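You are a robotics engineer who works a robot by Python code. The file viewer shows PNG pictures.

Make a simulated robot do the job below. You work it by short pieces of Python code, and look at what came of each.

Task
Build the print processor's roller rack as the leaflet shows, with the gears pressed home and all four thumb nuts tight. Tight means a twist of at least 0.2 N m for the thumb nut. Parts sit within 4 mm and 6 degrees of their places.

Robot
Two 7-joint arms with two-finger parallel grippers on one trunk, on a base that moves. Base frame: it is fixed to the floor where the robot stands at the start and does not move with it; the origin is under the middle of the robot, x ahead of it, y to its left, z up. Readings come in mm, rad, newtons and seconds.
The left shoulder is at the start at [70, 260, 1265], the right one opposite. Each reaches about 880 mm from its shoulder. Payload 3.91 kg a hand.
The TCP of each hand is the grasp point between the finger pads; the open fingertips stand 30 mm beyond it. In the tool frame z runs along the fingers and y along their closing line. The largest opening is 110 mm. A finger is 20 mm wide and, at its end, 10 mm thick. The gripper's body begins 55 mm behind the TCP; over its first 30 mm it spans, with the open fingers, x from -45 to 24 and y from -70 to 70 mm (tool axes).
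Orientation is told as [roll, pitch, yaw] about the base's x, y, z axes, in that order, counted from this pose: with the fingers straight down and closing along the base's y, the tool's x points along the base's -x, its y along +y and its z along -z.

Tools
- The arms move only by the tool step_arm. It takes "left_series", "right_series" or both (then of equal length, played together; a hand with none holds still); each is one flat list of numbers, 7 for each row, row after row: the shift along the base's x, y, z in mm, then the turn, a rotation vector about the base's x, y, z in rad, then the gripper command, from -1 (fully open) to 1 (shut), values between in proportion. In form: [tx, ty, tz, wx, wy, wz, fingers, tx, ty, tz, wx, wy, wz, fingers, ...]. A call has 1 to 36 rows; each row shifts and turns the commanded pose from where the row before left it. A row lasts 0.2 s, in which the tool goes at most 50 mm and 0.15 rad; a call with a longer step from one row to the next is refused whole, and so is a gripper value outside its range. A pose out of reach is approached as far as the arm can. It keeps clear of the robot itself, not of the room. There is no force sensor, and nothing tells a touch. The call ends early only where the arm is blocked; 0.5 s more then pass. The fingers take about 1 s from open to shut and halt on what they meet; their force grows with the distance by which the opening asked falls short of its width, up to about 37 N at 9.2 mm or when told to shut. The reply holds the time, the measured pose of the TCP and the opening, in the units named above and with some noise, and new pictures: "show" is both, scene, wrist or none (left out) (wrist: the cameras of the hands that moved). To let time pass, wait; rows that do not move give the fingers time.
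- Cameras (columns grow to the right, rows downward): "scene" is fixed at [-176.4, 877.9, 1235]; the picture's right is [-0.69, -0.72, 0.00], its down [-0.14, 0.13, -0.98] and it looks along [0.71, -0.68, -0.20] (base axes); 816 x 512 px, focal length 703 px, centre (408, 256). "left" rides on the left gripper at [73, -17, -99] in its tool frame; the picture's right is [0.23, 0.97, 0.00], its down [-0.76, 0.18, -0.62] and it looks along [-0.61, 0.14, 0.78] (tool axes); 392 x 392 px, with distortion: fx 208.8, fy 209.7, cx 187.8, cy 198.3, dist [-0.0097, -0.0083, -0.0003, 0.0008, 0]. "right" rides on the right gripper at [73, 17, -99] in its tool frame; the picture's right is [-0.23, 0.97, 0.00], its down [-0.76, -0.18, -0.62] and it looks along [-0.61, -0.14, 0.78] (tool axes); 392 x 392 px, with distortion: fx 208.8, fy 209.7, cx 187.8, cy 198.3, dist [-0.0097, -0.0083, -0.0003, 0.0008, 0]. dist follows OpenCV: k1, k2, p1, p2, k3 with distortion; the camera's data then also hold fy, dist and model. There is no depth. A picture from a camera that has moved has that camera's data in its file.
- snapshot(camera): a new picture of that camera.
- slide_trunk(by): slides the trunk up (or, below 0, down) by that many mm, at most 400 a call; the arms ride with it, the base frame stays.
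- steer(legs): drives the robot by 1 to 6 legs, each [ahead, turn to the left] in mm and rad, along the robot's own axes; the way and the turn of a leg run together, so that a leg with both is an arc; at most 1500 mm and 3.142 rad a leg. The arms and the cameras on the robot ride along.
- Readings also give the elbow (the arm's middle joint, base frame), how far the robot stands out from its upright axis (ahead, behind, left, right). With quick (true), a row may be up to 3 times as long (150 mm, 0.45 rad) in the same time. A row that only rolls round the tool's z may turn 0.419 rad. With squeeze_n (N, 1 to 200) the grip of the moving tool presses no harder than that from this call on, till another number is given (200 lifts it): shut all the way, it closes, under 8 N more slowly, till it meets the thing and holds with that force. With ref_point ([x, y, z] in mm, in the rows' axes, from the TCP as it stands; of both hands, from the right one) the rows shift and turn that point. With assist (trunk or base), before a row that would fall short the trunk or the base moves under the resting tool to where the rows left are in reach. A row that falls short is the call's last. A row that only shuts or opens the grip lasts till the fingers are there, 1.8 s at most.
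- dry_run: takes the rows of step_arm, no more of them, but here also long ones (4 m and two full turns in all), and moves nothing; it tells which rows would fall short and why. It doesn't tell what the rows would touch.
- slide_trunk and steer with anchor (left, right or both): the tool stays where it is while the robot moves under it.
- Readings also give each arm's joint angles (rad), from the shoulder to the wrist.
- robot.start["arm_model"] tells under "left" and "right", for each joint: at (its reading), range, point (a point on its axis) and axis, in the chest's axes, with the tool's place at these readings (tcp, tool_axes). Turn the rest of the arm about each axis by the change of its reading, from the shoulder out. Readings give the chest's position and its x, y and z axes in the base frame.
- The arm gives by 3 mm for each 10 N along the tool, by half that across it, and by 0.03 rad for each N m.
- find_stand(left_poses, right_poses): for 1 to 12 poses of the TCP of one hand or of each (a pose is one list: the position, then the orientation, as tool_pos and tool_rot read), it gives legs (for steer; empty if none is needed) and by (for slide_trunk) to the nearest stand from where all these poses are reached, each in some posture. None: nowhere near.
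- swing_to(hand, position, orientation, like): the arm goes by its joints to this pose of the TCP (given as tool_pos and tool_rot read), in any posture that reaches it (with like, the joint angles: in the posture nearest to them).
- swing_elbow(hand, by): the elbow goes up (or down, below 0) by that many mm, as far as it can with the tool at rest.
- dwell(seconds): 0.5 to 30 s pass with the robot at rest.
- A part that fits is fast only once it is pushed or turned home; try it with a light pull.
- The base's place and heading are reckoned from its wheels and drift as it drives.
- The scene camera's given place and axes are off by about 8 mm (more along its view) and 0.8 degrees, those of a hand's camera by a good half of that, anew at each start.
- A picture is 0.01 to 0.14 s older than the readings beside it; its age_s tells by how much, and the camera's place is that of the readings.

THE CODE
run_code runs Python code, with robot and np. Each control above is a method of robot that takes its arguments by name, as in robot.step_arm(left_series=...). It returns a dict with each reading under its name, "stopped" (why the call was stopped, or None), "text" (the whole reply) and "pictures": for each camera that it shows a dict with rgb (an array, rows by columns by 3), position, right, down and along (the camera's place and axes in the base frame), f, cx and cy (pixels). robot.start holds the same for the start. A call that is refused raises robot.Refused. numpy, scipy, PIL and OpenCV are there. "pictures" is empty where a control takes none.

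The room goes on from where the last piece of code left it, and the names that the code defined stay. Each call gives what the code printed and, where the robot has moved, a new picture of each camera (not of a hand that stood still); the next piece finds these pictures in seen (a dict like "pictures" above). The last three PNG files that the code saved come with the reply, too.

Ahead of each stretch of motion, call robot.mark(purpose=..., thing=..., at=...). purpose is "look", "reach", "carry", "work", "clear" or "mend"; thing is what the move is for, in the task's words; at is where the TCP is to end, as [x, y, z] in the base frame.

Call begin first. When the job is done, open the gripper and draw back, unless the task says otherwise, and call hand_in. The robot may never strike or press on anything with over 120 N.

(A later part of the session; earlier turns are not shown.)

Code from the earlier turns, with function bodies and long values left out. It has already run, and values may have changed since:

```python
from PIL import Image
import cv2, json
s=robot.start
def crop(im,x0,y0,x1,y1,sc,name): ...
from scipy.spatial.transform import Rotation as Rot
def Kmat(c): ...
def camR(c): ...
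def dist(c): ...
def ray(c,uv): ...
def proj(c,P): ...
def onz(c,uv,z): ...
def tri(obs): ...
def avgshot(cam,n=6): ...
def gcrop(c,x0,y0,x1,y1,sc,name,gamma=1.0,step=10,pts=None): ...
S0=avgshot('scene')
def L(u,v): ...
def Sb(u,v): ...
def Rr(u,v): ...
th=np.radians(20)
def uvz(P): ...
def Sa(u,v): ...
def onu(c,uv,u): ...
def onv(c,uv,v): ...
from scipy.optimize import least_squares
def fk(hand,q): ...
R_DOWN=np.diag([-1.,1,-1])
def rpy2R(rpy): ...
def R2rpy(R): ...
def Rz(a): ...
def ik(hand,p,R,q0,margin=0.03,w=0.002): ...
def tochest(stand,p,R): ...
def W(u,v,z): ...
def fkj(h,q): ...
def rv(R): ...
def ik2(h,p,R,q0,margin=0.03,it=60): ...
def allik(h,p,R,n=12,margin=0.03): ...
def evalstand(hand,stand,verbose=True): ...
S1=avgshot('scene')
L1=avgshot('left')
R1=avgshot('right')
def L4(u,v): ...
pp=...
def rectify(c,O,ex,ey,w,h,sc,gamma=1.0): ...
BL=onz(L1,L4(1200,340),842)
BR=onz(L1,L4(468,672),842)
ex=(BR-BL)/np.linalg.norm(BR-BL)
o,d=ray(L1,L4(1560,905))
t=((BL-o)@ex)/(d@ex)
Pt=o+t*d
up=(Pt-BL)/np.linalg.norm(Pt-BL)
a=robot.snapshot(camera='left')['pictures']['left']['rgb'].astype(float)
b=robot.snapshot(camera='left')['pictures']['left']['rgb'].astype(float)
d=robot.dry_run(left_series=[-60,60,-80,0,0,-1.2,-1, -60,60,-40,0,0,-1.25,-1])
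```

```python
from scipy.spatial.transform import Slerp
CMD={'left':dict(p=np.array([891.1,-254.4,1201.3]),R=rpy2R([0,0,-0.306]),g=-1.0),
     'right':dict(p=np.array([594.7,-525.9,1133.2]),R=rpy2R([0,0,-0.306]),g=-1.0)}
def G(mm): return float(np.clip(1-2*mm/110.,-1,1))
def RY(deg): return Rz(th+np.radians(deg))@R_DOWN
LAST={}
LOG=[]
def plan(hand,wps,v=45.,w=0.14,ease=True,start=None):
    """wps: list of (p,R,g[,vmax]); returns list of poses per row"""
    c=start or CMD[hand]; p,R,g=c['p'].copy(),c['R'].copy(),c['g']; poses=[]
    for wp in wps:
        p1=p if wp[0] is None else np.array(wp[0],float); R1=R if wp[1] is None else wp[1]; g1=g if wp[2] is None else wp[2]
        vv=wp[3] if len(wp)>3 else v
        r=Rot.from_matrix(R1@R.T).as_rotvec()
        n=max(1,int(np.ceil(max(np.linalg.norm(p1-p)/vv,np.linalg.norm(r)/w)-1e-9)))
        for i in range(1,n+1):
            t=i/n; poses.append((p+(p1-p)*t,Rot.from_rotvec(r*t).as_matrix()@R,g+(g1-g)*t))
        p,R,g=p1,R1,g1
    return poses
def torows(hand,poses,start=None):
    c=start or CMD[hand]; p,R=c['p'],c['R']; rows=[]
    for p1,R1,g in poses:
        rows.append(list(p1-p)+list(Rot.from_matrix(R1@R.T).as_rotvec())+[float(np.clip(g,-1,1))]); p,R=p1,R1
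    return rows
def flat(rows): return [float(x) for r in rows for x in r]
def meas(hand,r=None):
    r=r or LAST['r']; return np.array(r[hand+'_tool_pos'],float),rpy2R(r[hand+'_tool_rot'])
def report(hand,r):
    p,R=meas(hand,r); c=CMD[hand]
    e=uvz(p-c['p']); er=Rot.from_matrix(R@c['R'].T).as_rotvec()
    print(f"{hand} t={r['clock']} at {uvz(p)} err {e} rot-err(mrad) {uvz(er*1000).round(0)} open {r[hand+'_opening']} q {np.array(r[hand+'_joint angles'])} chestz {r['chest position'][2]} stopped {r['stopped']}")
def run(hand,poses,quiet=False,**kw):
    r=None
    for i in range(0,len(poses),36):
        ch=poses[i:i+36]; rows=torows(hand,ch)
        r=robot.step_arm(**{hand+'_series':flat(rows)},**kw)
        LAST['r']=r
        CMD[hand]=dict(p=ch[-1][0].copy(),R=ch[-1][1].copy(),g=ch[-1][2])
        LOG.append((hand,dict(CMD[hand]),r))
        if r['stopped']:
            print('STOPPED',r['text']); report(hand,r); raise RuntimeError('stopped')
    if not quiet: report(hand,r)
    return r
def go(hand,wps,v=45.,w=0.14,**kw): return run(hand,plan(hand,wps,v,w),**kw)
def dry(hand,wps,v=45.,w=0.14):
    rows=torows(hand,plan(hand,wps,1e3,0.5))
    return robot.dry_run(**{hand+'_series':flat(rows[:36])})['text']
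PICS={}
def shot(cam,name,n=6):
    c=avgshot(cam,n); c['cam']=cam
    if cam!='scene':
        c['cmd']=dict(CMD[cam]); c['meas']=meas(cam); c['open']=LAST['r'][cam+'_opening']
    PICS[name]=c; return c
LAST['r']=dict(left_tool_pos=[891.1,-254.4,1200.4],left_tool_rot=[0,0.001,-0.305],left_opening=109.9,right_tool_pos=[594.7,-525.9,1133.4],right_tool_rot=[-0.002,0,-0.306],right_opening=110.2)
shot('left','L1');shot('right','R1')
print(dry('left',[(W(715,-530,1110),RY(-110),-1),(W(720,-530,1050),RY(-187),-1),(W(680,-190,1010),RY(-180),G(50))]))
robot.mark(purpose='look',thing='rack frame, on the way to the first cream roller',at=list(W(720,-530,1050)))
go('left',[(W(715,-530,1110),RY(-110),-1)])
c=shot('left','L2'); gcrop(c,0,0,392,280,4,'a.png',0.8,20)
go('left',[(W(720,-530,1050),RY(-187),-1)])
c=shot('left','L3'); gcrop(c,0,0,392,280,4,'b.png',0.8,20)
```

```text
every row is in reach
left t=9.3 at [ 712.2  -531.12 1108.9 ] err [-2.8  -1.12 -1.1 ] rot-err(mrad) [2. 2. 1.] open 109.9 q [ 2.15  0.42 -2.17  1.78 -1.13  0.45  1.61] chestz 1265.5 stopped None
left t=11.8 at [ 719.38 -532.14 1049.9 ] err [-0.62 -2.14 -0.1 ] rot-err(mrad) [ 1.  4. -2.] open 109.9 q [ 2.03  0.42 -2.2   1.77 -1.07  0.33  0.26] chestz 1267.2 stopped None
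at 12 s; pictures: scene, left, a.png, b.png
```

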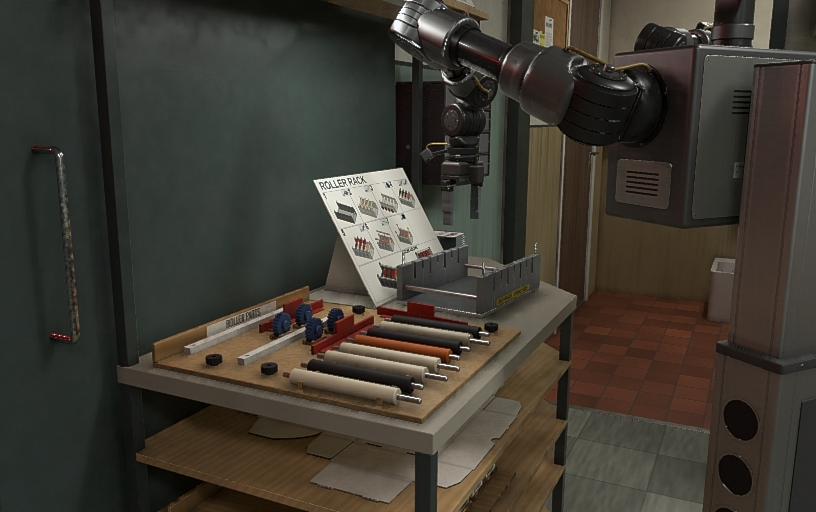

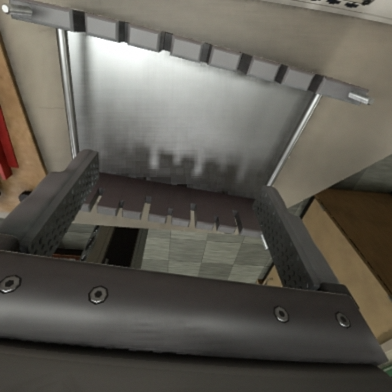

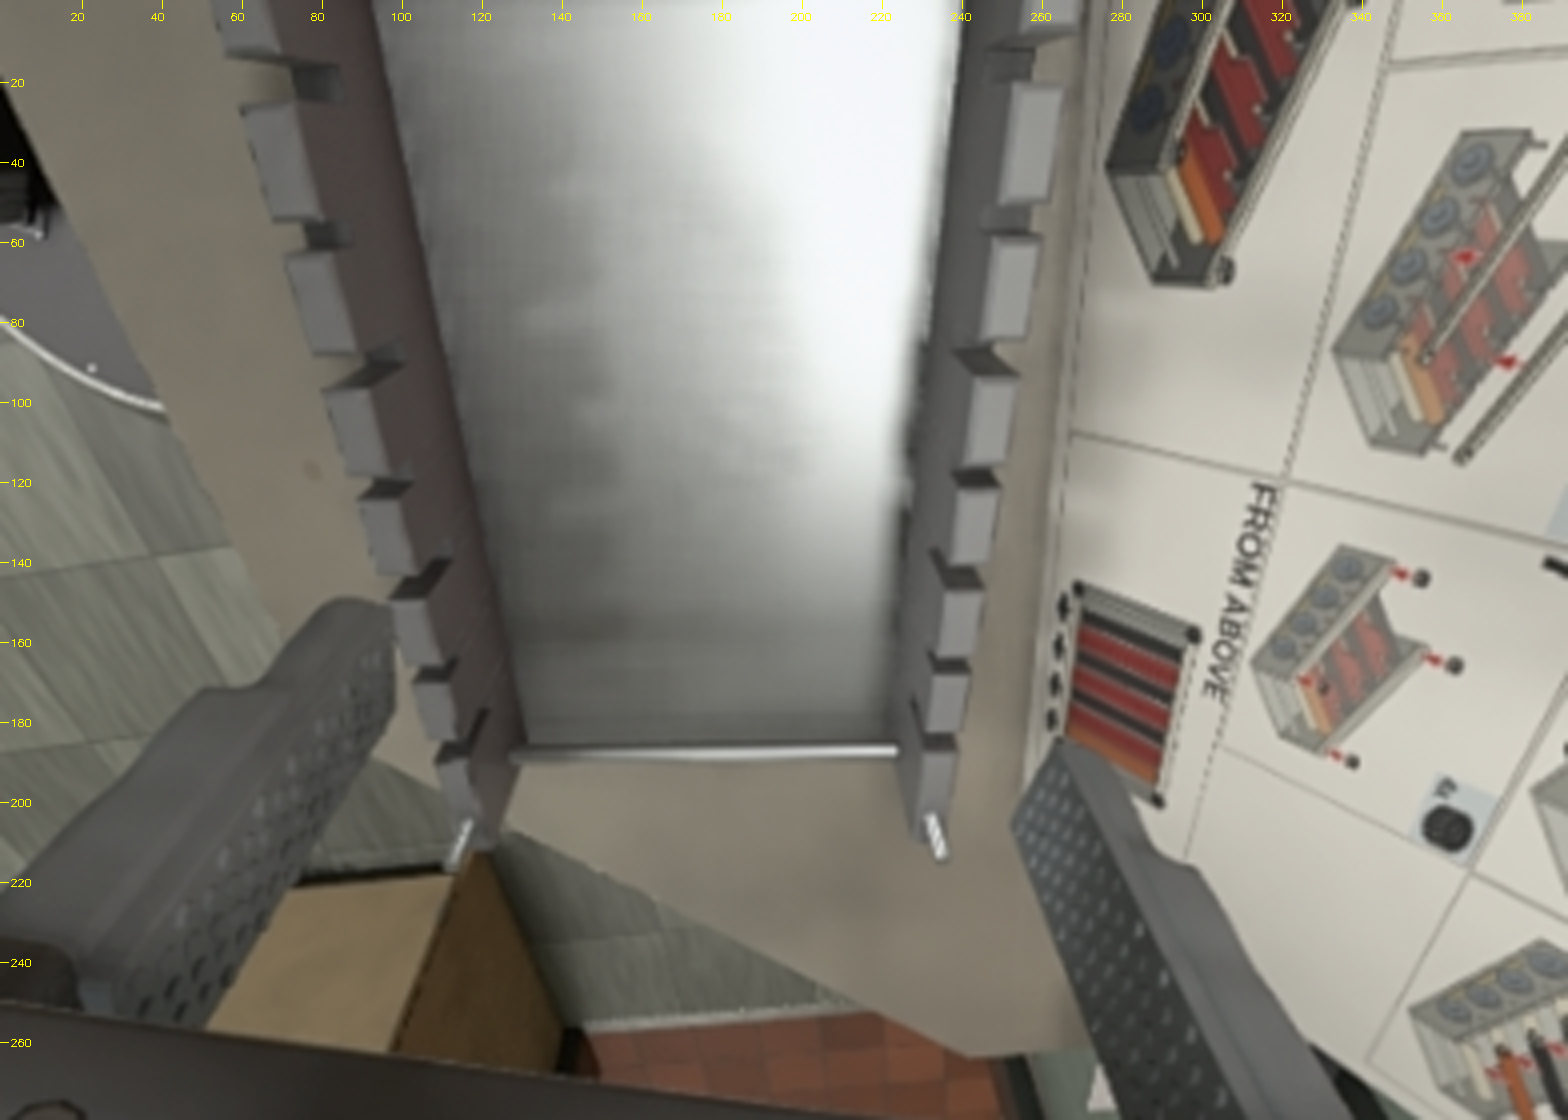

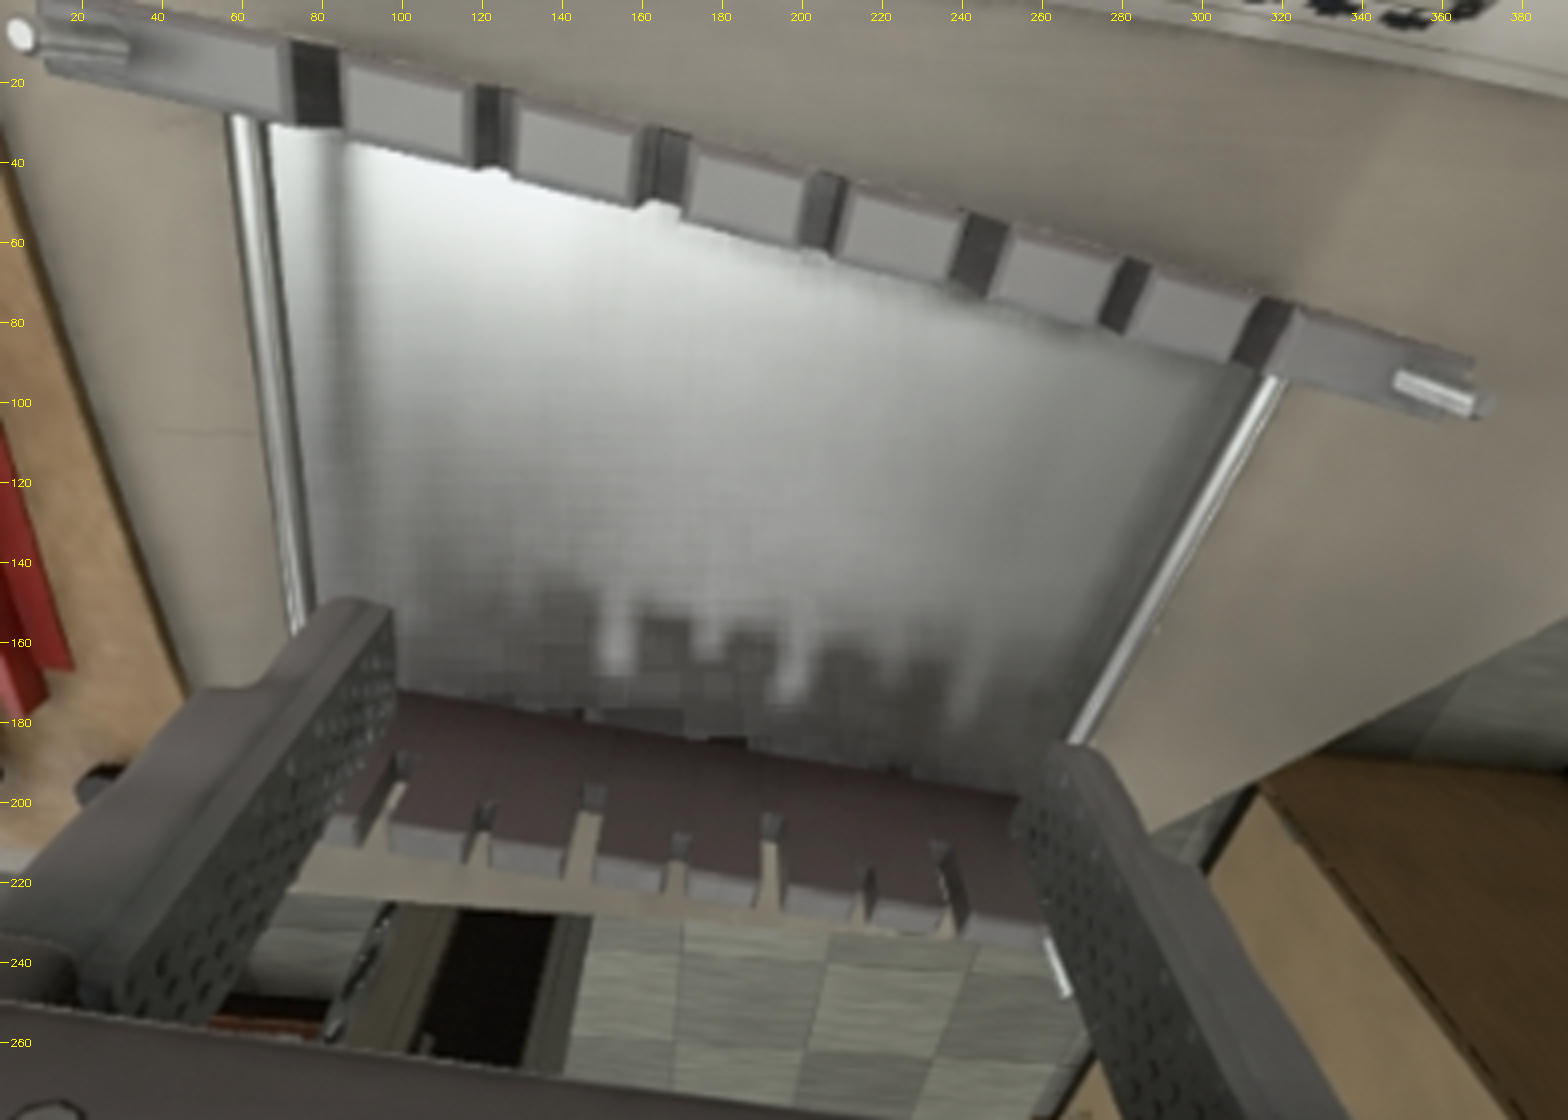

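```python
def toolpose_from_cam(c):
    Rtc,ttc=NOM[c['cam']]; Rw=camR(c).T@Rtc.T; return np.array(c['position'])-Rw@ttc,Rw
NOM={}
for h,sg in (('left',-1),('right',1)):
    # nominal mount: estimate from readings
    c=s['pictures'][h]; p,R=meas(h,s); print(h,R.T@(c['position']-p),(R.T@camR(c).T).T.round(4).tolist())
Rs=[];ts=[]
for k in ('L1','L2','L3'):
    c=PICS[k];p,R=c['meas'];Rs.append(R.T@camR(c).T);ts.append(R.T@(c['position']-p))
c=s['pictures']['left']; p,R=meas('left',s);Rs.append(R.T@camR(c).T);ts.append(R.T@(c['position']-p))
print(np.array(ts))
NOM['left']=(Rot.from_matrix(np.array(Rs)).mean().as_matrix(),np.mean(ts,0))
M=np.diag([1,-1,1.]); NOM['right']=(M@NOM['left'][0]@np.diag([-1,1,1.]),M@NOM['left'][1])
print(NOM)
HE={'left':np.zeros(6),'right':np.zeros(6)}  # dt (tool mm), drot (tool, mrad)
def mount(h,he=None):
    he=HE[h] if he is None else he
    return Rot.from_rotvec(he[3:]/1000).as_matrix()@NOM[h][0],NOM[h][1]+he[:3]
def camat(c,p,R,he=None):
    Rtc,ttc=mount(c['cam'],he); Rc=R@Rtc
    d=dict(c); d['position']=p+R@ttc; d['right'],d['down'],d['along']=Rc.T; return d
def fproj(c,P):
    Q=(np.asarray(P,float).reshape(-1,3)-c['position'])@np.array([c['right'],c['down'],c['along']]).T
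    x=Q[:,0]/Q[:,2];y=Q[:,1]/Q[:,2];k1,k2,p1,p2,k3=dist(c);r2=x*x+y*y;f=1+k1*r2+k2*r2*r2
    return np.c_[c['f']*(x*f+2*p1*x*y+p2*(r2+2*x*x))+c['cx'],c.get('fy',c['f'])*(y*f+p1*(r2+2*y*y)+2*p2*x*y)+c['cy']]
def posed(c,dp=np.zeros(6),he=None):
    p,R=toolpose_from_cam(c)
    return camat(c,p+dp[:3],Rot.from_rotvec(dp[3:]/1000).as_matrix()@R,he)
def C7(u,v): return (100+u/7-0.5,60+v/7-0.5)
obs=[]
def addrow(pic,side,lst,f):
    for i,uv in enumerate(lst): obs.append((pic,('slot',side,i),f(*uv)))
addrow('L2',1,[(1037,63),(1020,219),(1000,357),(985,477),(967,580),(951,665),(940,742)],L4)
addrow('L2',-1,[(262,80),(303,236),(340,371),(374,487),(407,587),(430,672),(450,750)],L4)
addrow('L3',1,[(311,88),(491,131),(662,170),(826,212),(978,252),(1125,296),(1270,335)],L4)
addrow('L3',-1,[(372,836),(477,853),(580,868),(676,884),(770,898),(862,912),(955,927)],L4)
addrow('L1',1,[(1087,282),(942,325),(800,372),(670,418),(540,462),(415,503),(290,548)],C7)
obs+=[('L2',('stud',-1,-1,0),L4(466,824)),('L2',('stud',-1,-1,1),L4(452,866)),('L2',('stud',1,-1,0),L4(931,817)),('L2',('stud',1,-1,1),L4(941,856)),
('L3',('stud',1,1,0),L4(115,53)),('L3',('stud',1,1,1),L4(20,36)),('L3',('stud',1,-1,0),L4(1402,380)),('L3',('stud',1,-1,1),L4(1484,405)),('L3',('stud',-1,-1,1),L4(1066,993)),
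('L1',('stud',1,1,1),C7(1296,260)),('L1',('stud',1,-1,1),C7(146,638)),('L1',('stud',-1,-1,1),L4(174,52))]
def rackT(x): return W(x[0],x[1],x[2]),Rz(th+np.radians(x[3]))
def f(x):
    O,Rr_=rackT(x); a,pt,sb,sh=x[4:8]; he=x[8:14]; dps=x[14:].reshape(-1,6); names=['L1','L2','L3']
    cs={n:posed(PICS[n],dps[i],he) for i,n in enumerate(names)}; r=[]
    for pic,k,uv in obs:
        P=[k[1]*a,(3-k[2])*pt/2,0] if k[0]=='slot' else [k[1]*a,k[2]*sb,k[3]*sh]
        r+=list((fproj(cs[pic],O+Rr_@np.array(P))[0]-uv)/0.6)
    return np.r_[r,he/np.array([3,3,3,6,6,6]),(dps/np.array([.8,.8,.8,1.5,1.5,1.5])).ravel()]
x0=np.r_[690,-550,925,-6,97,68,140,25,np.zeros(6+18)]
sol=least_squares(f,x0,loss='soft_l1'); x=sol.x
cov=np.linalg.inv(sol.jac.T@sol.jac); print(x[:14],'\n',np.sqrt(np.diag(cov))[:14],'\n',x[14:].reshape(-1,6),np.sqrt(np.mean(sol.fun[:2*len(obs)]**2))*0.6)
X0=x.copy()
O,Rk=rackT(x)
ims=[rectify(posed(PICS[n],x[14+6*i:20+6*i],x[8:14]),O+Rk@np.array([120,165,0]),-Rk[:,1],-Rk[:,0],330,240,4,0.8) for i,n in enumerate(['L1','L2','L3'])]
Image.fromarray(np.vstack([im[20:180] for im in ims]+[im[780:940] for im in ims])).save('a.png')
```

```text
left [ 72.58 -18.67 -99.25] [[0.2273, 0.9738, 0.0006], [-0.7633, 0.1786, -0.6209], [-0.6048, 0.1407, 0.7839]]
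right [ 72.86  20.75 -98.95] [[-0.2285, 0.9735, -0.0011], [-0.7591, -0.1789, -0.6259], [-0.6095, -0.1422, 0.7799]]
[[  72.49  -18.81  -99.83]
 [  72.91  -17.24 -100.18]
 [  71.99  -16.59 -100.27]
 [  72.58  -18.67  -99.25]]
{'left': (array([[ 0.23, -0.76, -0.61],
       [ 0.97,  0.18,  0.14],
       [ 0.  , -0.62,  0.78]]), array([ 72.5 , -17.83, -99.88])), 'right': (array([[-0.23, -0.76, -0.61],
       [ 0.97, -0.18, -0.14],
       [-0.  , -0.62,  0.78]]), array([ 72.5 ,  17.83, -99.88]))}
[ 693.67 -533.48  952.34   -6.07   92.19   64.35  131.37   25.41    3.15    2.65    0.01   -4.21    7.5    -0.84] 
 [0.83 0.69 3.96 0.36 0.92 0.65 1.4  0.67 1.19 1.23 3.   3.46 3.24 6.02] 
 [[-0.43 -0.06 -0.07 -0.11  0.22 -0.39]
 [ 0.64 -0.1   0.28  0.3  -0.38 -0.2 ]
 [-0.13  0.17 -0.2  -0.01  0.24  0.63]] 0.5980472172795633
at 12 s; pictures: a.png
```

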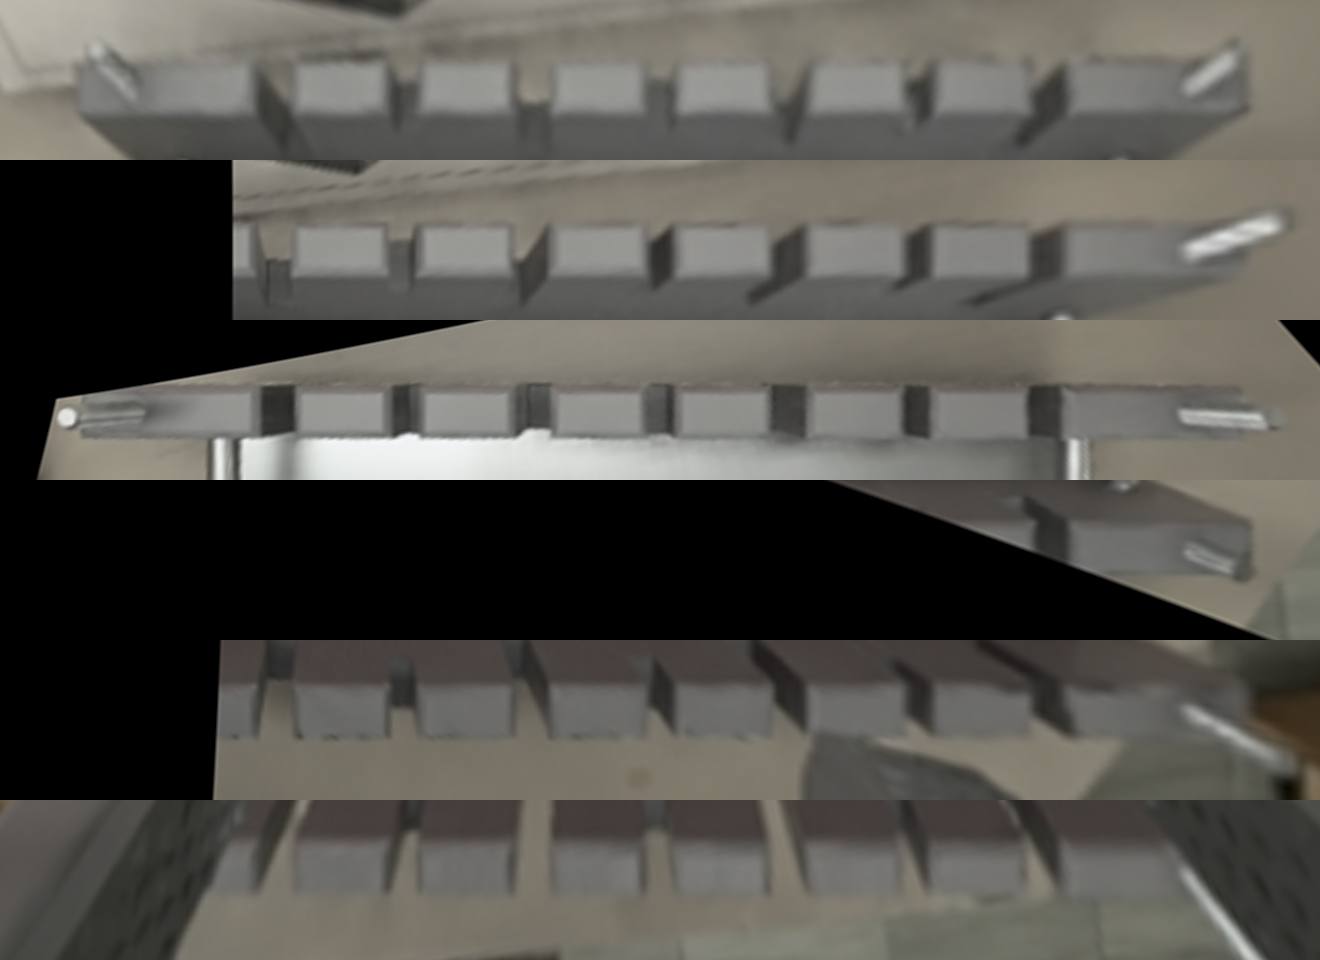

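```python
robot.mark(purpose='reach',thing='first cream roller',at=list(W(655,-180,880)))
go('left',[(W(690,-180,1020),RY(-180),G(37))])
c=shot('left','L4'); gcrop(c,0,0,392,280,4,'a.png',0.8,20)
print(uvz(toolpose_from_cam(c)[0]))
```

```text
left t=14.1 at [ 687.6  -190.25 1022.4 ] err [ -2.4  -10.25   2.4 ] rot-err(mrad) [-2. -1. -6.] open 37.3 q [ 2.44  1.44 -2.46  2.4  -1.48  0.05 -0.01] chestz 1271.3 stopped None
[ 686.99 -191.17 1021.84]
at 14 s; pictures: scene, left, a.png
```

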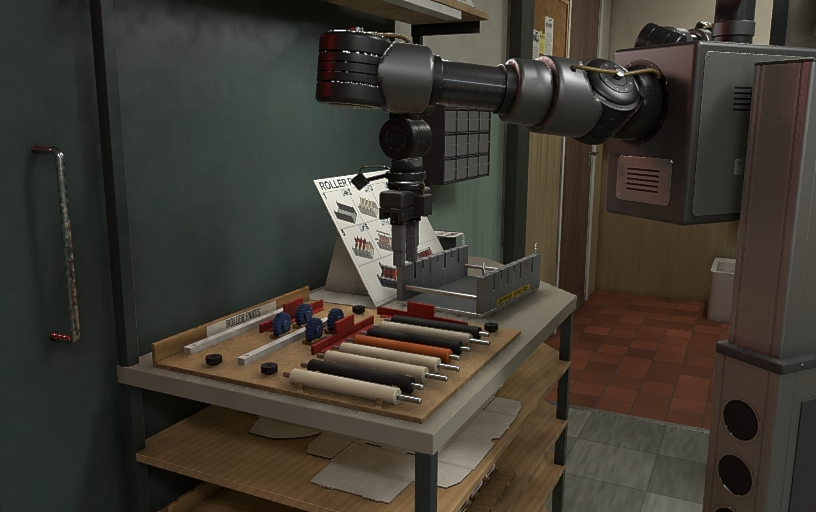

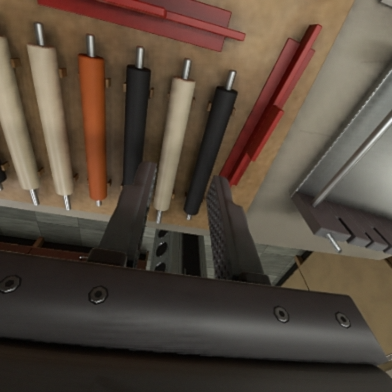

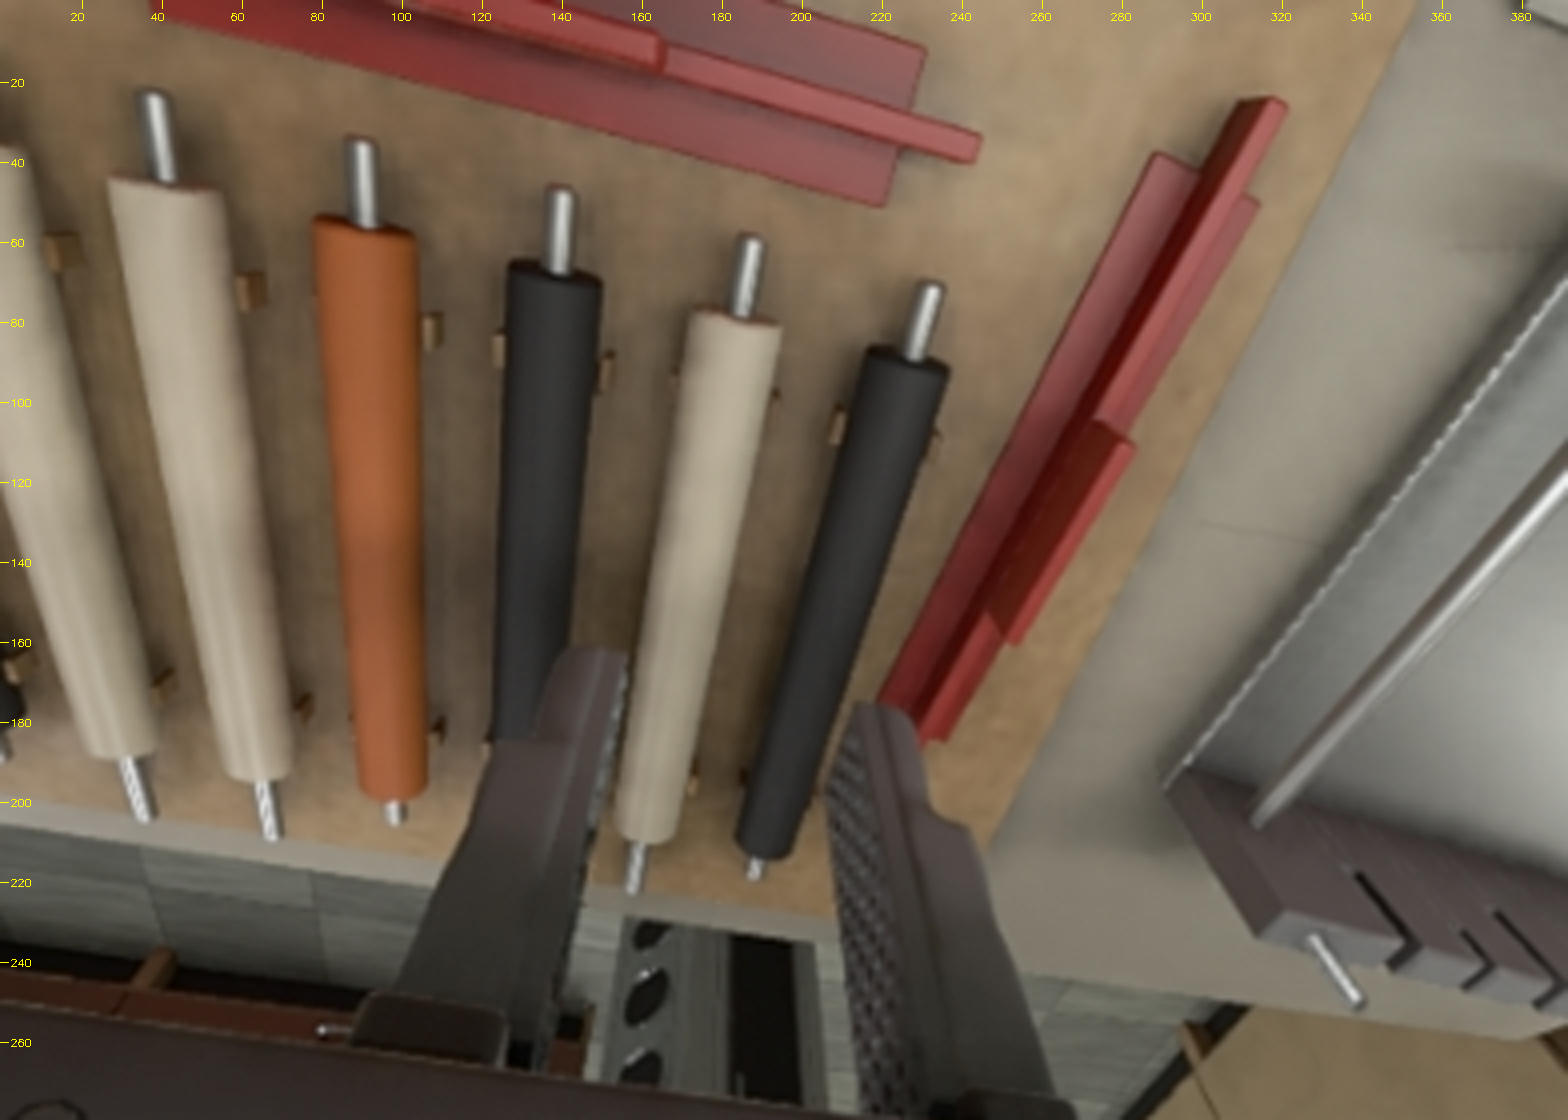

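```python
print(LAST['r']['text'])
def chest(r=None):
    r=r or LAST['r']; return np.array(r['chest position'],float),np.array(r['chest axes'],float).T
for hand,cmd,r in LOG:
    cp,cR=chest(r); t,R,_,_=fkj('left',np.array(r['left_joint angles'])); print('fk',uvz(cp+cR@t),'meas',uvz(meas('left',r)[0]),'cmd',uvz(cmd['p']),uvz(cp), r['robot x, y, heading'])
for k in ('L2','L3','L4'): print(uvz(toolpose_from_cam(PICS[k])[0]))
CP=np.mean([chest(r)[0] for _,_,r in LOG],0); CR=Rz(-0.3065)
def margin(hand,p,R,z,q0=None):
    pc=CR.T@(p-np.r_[CP[:2],z]);Rc=CR.T@R; best=-1
    q0=np.array([1.75,0.5,-2.2,1.6,-1.0,0,0.0]) if q0 is None else q0
    for mg in (0.0,0.05,0.1,0.15,0.2,0.3,0.4):
        q,ep,er=ik2(hand,pc,Rc,q0,mg,60)
        if ep<1 and er<0.005: best=mg;q0=q
        else: break
    return best
T2={'r2':(640,-180,890,180),'r2hi':(640,-180,1000,180),'r1':(640,-225,890,180),'r1hi':(640,-225,1000,180),'r8':(640,95,890,180),'mid':(660,-330,1010,180),'s1':(704,-437,930,174),'s1hi':(704,-437,1010,174),'s4':(683,-630,930,174),'s4hi':(683,-630,1010,174),'g1':(560,-422,925,174),'g1hi':(560,-422,1000,174),'g4':(540,-615,925,174),'gearfar':(915,-50,890,180),'gearfarhi':(915,-50,950,180),'bar2':(985,-80,890,270),'studFR':(772,-675,990,174),'nutC':(910,85,890,180)}
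for z in (1265,1310,1350,1390,1430):
    print(z,{k:margin('left',W(*t[:3]),RY(t[3]),z) for k,t in T2.items()})
```

```text
clock: 14.1
left_tool_pos: [711.2, 56.4, 1022.4]
left_tool_rot: [0.002, 0.001, -2.799]
left_opening: 37.3
left_joint angles: [2.435, 1.435, -2.457, 2.398, -1.475, 0.051, -0.007]
left_elbow: [595.6, 261.7, 1306.0]
left hand out of reach, approached as far as the arm can: row 8 (row 8: joint 3, 5 at its end (1 is at the shoulder); short by 5.0 mm and 0.0 rad)
right_tool_pos: [593.7, -525.7, 1133.1]
right_tool_rot: [-0.002, 0.002, -0.306]
right_opening: 110.2
right_joint angles: [1.943, 0.339, -1.497, 2.342, -1.459, 0.387, -2.674]
right_elbow: [564.3, -761.8, 1408.6]
left joints allow a turn about the tool's z of: [2.967, -2.967]
trunk travel left (down, up): [-775.0, 165.0]
robot x, y, heading: [278.9, -302.4, -0.307]
stands out: [491.0, 284.0, 707.0, 426.0]
chest position: [279.8, -299.9, 1271.3]
chest axes: [[0.9533, -0.3019, -0.0002], [0.3019, 0.9533, -0.0001], [0.0002, 0.0, 1.0]]
fk [ 714.21 -531.95 1110.34] meas [ 712.2  -531.12 1108.9 ] cmd [ 715. -530. 1110.] [ 160.35 -378.68 1265.5 ] [278.9, -302.4, -0.307]
fk [ 718.25 -530.37 1050.84] meas [ 719.38 -532.14 1049.9 ] cmd [ 720. -530. 1050.] [ 159.04 -377.03 1267.2 ] [278.9, -302.4, -0.307]
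fk [ 687.57 -189.63 1021.9 ] meas [ 687.6  -190.25 1022.4 ] cmd [ 690. -180. 1020.] [ 160.35 -377.51 1271.3 ] [278.9, -302.4, -0.307]
[ 712.95 -531.07 1109.3 ]
[ 718.73 -533.35 1050.29]
[ 686.99 -191.17 1021.84]
1265 {'r2': 0.15, 'r2hi': -1, 'r1': 0.1, 'r1hi': -1, 'r8': 0.4, 'mid': 0.1, 's1': 0.3, 's1hi': 0.3, 's4': 0.4, 's4hi': 0.4, 'g1': 0.1, 'g1hi': 0.0, 'g4': 0.4, 'gearfar': 0.3, 'gearfarhi': 0.2, 'bar2': 0.3, 'studFR': 0.3, 'nutC': 0.4}
1310 {'r2': 0.2, 'r2hi': 0.0, 'r1': 0.2, 'r1hi': 0.0, 'r8': 0.4, 'mid': 0.15, 's1': 0.4, 's1hi': 0.3, 's4': 0.4, 's4hi': 0.4, 'g1': 0.2, 'g1hi': 0.05, 'g4': 0.4, 'gearfar': 0.4, 'gearfarhi': 0.3, 'bar2': 0.2, 'studFR': 0.3, 'nutC': 0.4}
1350 {'r2': 0.3, 'r2hi': 0.05, 'r1': 0.3, 'r1hi': 0.05, 'r8': 0.2, 'mid': 0.2, 's1': 0.4, 's1hi': 0.4, 's4': 0.4, 's4hi': 0.4, 'g1': 0.3, 'g1hi': 0.1, 'g4': 0.4, 'gearfar': 0.4, 'gearfarhi': 0.4, 'bar2': 0.05, 'studFR': 0.3, 'nutC': 0.4}
1390 {'r2': 0.4, 'r2hi': 0.15, 'r1': 0.4, 'r1hi': 0.15, 'r8': 0.4, 'mid': 0.2, 's1': 0.4, 's1hi': 0.4, 's4': 0.4, 's4hi': 0.4, 'g1': 0.4, 'g1hi': 0.2, 'g4': 0.4, 'gearfar': 0.4, 'gearfarhi': 0.4, 'bar2': -1, 'studFR': 0.3, 'nutC': 0.2}
1430 {'r2': 0.4, 'r2hi': 0.2, 'r1': 0.4, 'r1hi': 0.2, 'r8': 0.4, 'mid': 0.3, 's1': 0.4, 's1hi': 0.4, 's4': 0.4, 's4hi': 0.4, 'g1': 0.4, 'g1hi': 0.3, 'g4': 0.4, 'gearfar': 0.4, 'gearfarhi': 0.4, 'bar2': -1, 'studFR': 0.15, 'nutC': -1}
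at 14 s; pictures: none, as the robot has not moved
```

```python
def toolcam(c,he=None): return camat(c,np.zeros(3),np.eye(3),he)
def fingerpts(op): return [[x,sg*(op/2+y),z] for sg in (-1,1) for x in (-10,10) for y in (0,10) for z in (30,)]+[[x,sg*op/2,z] for sg in (-1,1) for x in (-10,10) for z in (0,-30)]
he=X0[8:14]
for n,op,nm in (('L3',110,'a.png'),('L4',37,'b.png')):
    c=PICS[n]; uv=fproj(toolcam(c,he),fingerpts(op))
    if op==110: gcrop(c,0,130,340,290,5,nm,0.6,10,uv)
    else: gcrop(c,90,145,270,290,8,nm,0.6,10,uv)
gcrop(S0,325,80,435,185,9,'c.png',0.5,10)
```

```text
at 14 s; pictures: a.png, b.png, c.png
```

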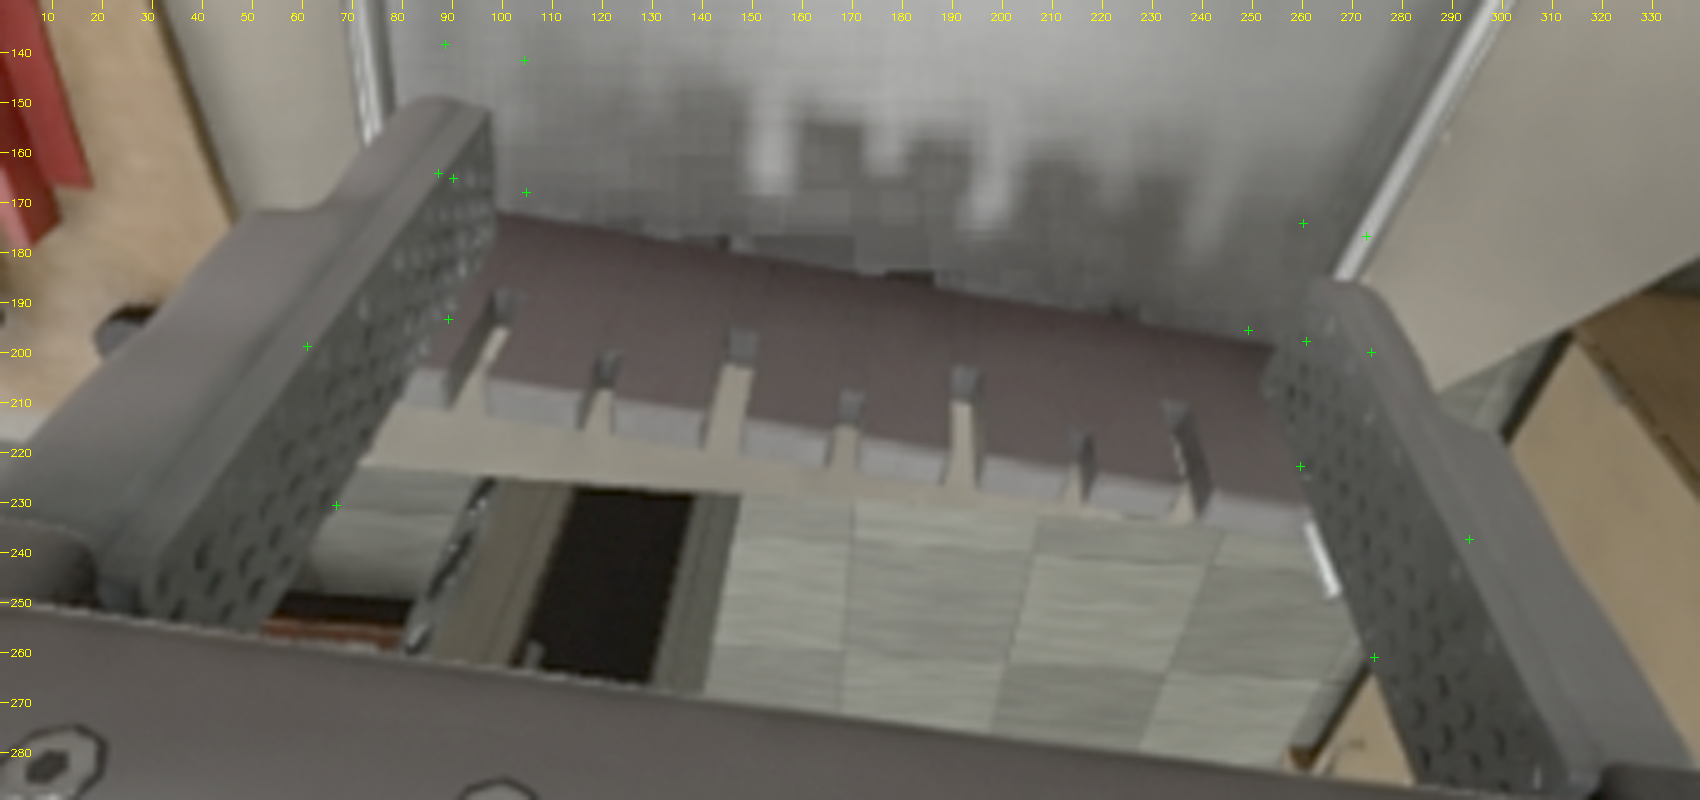

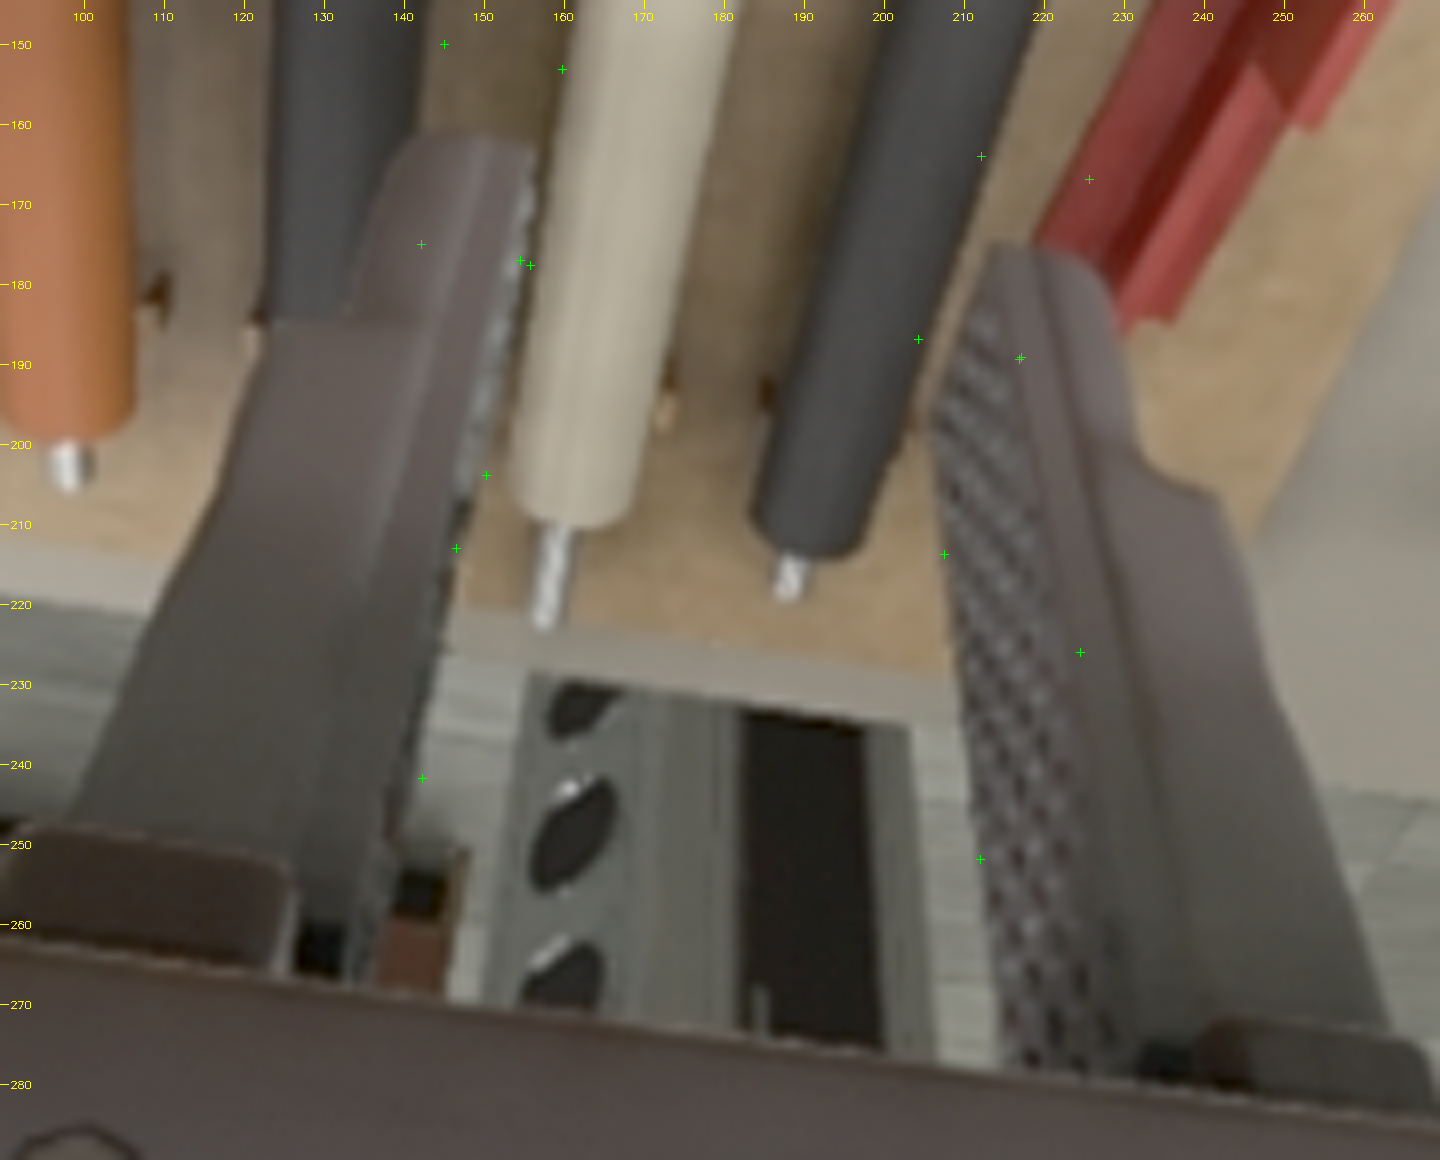

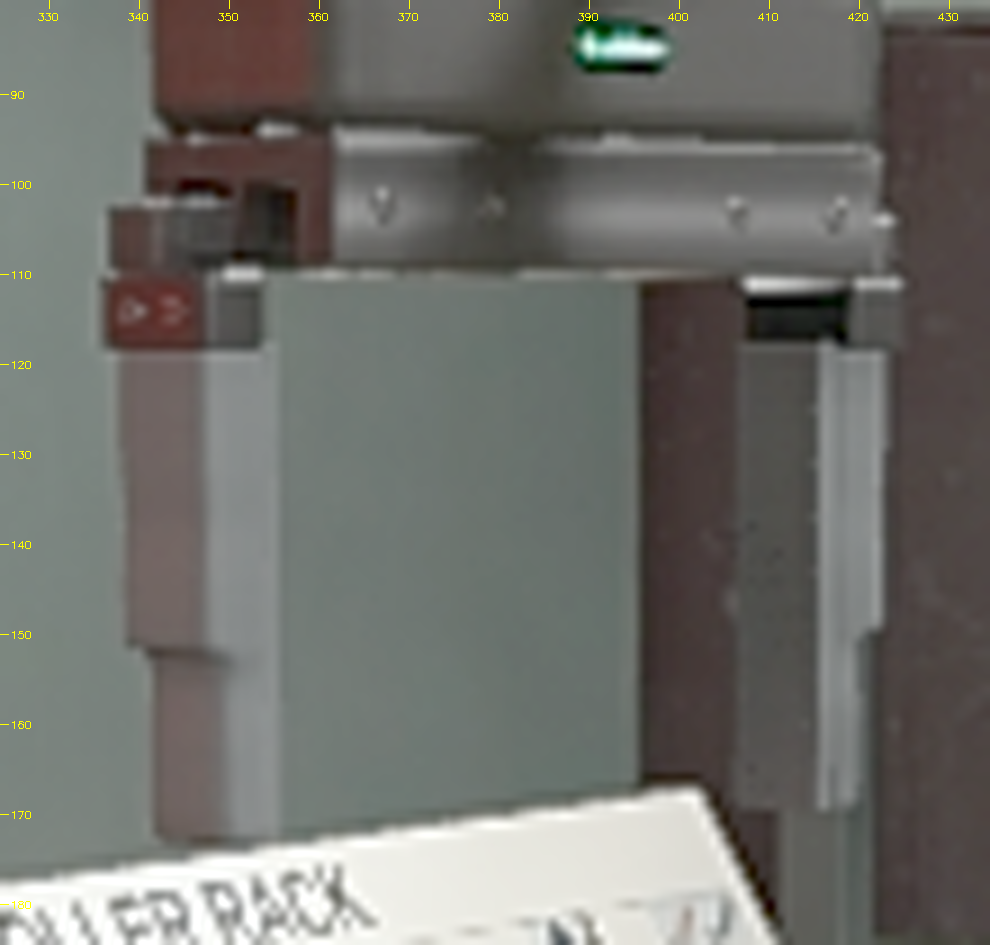

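```python
from scipy.ndimage import map_coordinates, gaussian_filter
def bestpose(c):
    p1,R1=toolpose_from_cam(c); p2,R2=c['meas']
    return (p1+p2)/2, Rot.from_matrix(np.array([R1,R2])).mean().as_matrix()
def posed(c,dp=np.zeros(6),he=None):
    if 'bp' not in c: c['bp']=bestpose(c)
    p,R=c['bp']
    return camat(c,p+dp[:3],Rot.from_rotvec(dp[3:]/1000).as_matrix()@R,he)
NOM['left']=(NOM['left'][0],np.array([72.7,-17.4,-99.5])); NOM['right']=(NOM['right'][0],np.array([72.7,17.4,-99.5]))
def lin(c):
    if 'lin' not in c: c['lin']=(c['rgb'].astype(np.float32)/255.)**1.0*255
    return c['lin']
def edgesearch(c,uv,nrm,rng_,minG=4.0,pol=None):
    im=lin(c); ts=np.arange(-rng_-1,rng_+1.01,0.2); tg=np.c_[-nrm[:,1],nrm[:,0]]
    prof=0
    for o in (-0.7,0,0.7):
        X=(uv[:,None,0]+o*tg[:,None,0]+ts[None]*nrm[:,None,0]).astype(np.float32);Y=(uv[:,None,1]+o*tg[:,None,1]+ts[None]*nrm[:,None,1]).astype(np.float32)
        prof=prof+cv2.remap(im,X,Y,cv2.INTER_CUBIC,borderMode=cv2.BORDER_REPLICATE)/3
    g=(prof[:,6:]-prof[:,:-6])/1.2; tt=ts[3:-3]
    if pol is None: m=np.sqrt((g**2).mean(2))
    else: m=np.maximum(0,(g@np.array(pol,float)))
    mw=m*np.exp(-0.5*(tt/(rng_*1.2))**2)
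    loc=np.zeros_like(m,bool); loc[:,1:-1]=(m[:,1:-1]>=m[:,:-2])&(m[:,1:-1]>=m[:,2:])
    k=(mw*loc).argmax(1); ii=np.arange(len(uv)); ok=loc[ii,k]&(m[ii,k]>minG)
    k=np.clip(k,1,len(tt)-2); a,b,cc=m[ii,k-1],m[ii,k],m[ii,k+1]; den=a-2*b+cc
    off=np.where(np.abs(den)>1e-6,0.5*(a-cc)/np.where(np.abs(den)>1e-6,den,1),0)
    d=tt[k]+np.clip(off,-1,1)*0.2
    H,Wd=im.shape[:2]; ok&=(uv[:,0]>3)&(uv[:,0]<Wd-4)&(uv[:,1]>3)&(uv[:,1]<H-4)
    return uv+d[:,None]*nrm,ok,b
def seg(A,B,step=2.0,n=None):
    A=np.array(A,float);B=np.array(B,float);L_=np.linalg.norm(B-A);n=n or max(2,int(round(L_/step)))
    t=(np.arange(n)+0.5)/n; return A+t[:,None]*(B-A),np.tile((B-A)/max(L_,1e-9),(n,1))
def cat(l): return np.vstack([a for a,b in l]),np.vstack([b for a,b in l])
def handmask(c,op=None,extra=None,grow=5):
    if c['cam']=='scene': return np.zeros(c['rgb'].shape[:2],bool)
    op=c['open'] if op is None else op
    tc=toolcam(c); m=np.zeros((392,392),np.uint8)
    def hull(P): cv2.fillConvexPoly(m,cv2.convexHull(np.round(fproj(tc,P)).astype(np.int32)),1)
    for sg in (-1,1):
        hull([[x,sg*(op/2+y),z] for x in (-10,10) for y in (0,10) for z in (30,0)])
        hull([[x,sg*(op/2+y),z] for x in (-11,11) for y in (0,15) for z in (3,-50)])
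    hull([[x,y,z] for x in (-30,24) for y in (-70,70) for z in (-55,-75)])
    if extra is not None:
        for P in extra: hull(P)
    m[300:]=1
    return cv2.dilate(m,np.ones((grow,grow),np.uint8))>0
def finger_edges(op,fw=10.,tip=30.,dy=0):
    l=[]
    for sg in (-1,1):
        y=sg*(op/2+dy)
        l.append(seg([-fw,y,-22],[-fw,y,tip-5],n=20))
        l.append(seg([-fw+4,y,tip],[fw-4,y,tip],n=6))
        l.append(seg([fw,y+sg*1.5,tip],[fw,y+sg*5.5,tip],n=6))
    return cat(l)
def overlay(c,uvs,box,sc,name,gamma=0.7,found=None,step=20):
    x0,y0,x1,y1=box; gcrop(c,x0,y0,x1,y1,sc,name,gamma,step); a=np.array(Image.open(name))
    for arr,col in ((uvs,(0,255,0)),(found,(255,0,255))):
        if arr is None: continue
        for u,v in arr:
            if abs(u)<2000 and abs(v)<2000: cv2.circle(a,(int(round((u-x0+0.5)*sc-0.5)),int(round((v-y0+0.5)*sc-0.5))),1,col,-1)
    Image.fromarray(a).save(name)
# coarse: add finger corners to the point fit
fobs=[(110,[10,-55,30],(98.3,151.0)),(110,[-10,-55,30],(98.9,178)),(110,[10,55,30],(262.5,185)),(110,[-10,55,30],(251.6,205.5)),(37,[10,-18.5,30],(156.5,162.7)),(37,[10,18.5,30],(213,174)),(37,[-10,18.5,30],(205.3,197))]
obs+=[('L4',('stud',-1,1,0),L4(1314,938)),('L4',('stud',-1,1,1),L4(1360,1002)),('L4',('slot',-1,0),L4(1398,958)),('L4',('slot',-1,1),L4(1478,978)),('L4',('slot',-1,2),L4(1556,997))]
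names=['L1','L2','L3','L4']
def f(x):
    O,Rr_=rackT(x); a,pt,sb,sh=x[4:8]; he=x[8:14]; dps=x[14:].reshape(-1,6)
    cs={n:posed(PICS[n],dps[i],he) for i,n in enumerate(names)}; r=[]
    for pic,k,uv in obs:
        P=[k[1]*a,(3-k[2])*pt/2,0] if k[0]=='slot' else [k[1]*a,k[2]*sb,k[3]*sh]
        r+=list((fproj(cs[pic],O+Rr_@np.array(P))[0]-uv)/0.6)
    tc=toolcam(PICS['L1'],he)
    for op,P,uv in fobs: r+=list((fproj(tc,P)[0]-uv)/1.0)
    return np.r_[r,he/np.array([5,5,5,8,8,8]),(dps/np.array([.6,.6,.6,1.5,1.5,1.5])).ravel()]
sol=least_squares(f,np.r_[X0,np.zeros(6)],loss='soft_l1'); x=sol.x
cov=np.linalg.inv(sol.jac.T@sol.jac); print(x[:14],'\n',np.sqrt(np.diag(cov))[:14],'\n',x[14:].reshape(-1,6),np.sqrt(np.mean(sol.fun[:2*len(obs)]**2))*0.6)
print(sol.fun[2*len(obs):2*len(obs)+14]); X1=x.copy(); HE['left']=x[8:14].copy()
overlay(PICS['L3'],fproj(toolcam(PICS['L3']),finger_edges(110)[0]),(0,130,340,290),5,'a.png')
overlay(PICS['L4'],fproj(toolcam(PICS['L4']),finger_edges(37)[0]),(90,145,270,290),8,'b.png')
```

```text
[ 693.17 -533.06  936.4    -6.11   93.95   65.59  133.96   25.65    4.46    2.8    10.54   -3.37    7.33    0.37] 
 [0.58 0.56 1.2  0.2  0.38 0.28 0.56 0.53 0.64 0.64 0.65 2.58 2.71 3.45] 
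 [[-0.13 -0.36  0.33 -0.76  0.15 -0.35]
 [ 0.51  0.28  0.11  0.68 -0.65 -0.27]
 [-0.29  0.2  -1.38  0.05  0.33  0.99]
 [ 0.   -0.14  0.16 -0.3   0.01 -0.28]] 0.6063262880012139
[-0.01  0.01  0.28 -0.06  0.73 -0.83 -0.23  0.38  0.67  0.11 -0.41 -0.04 -0.97  0.25]
at 14 s; pictures: a.png, b.png
```

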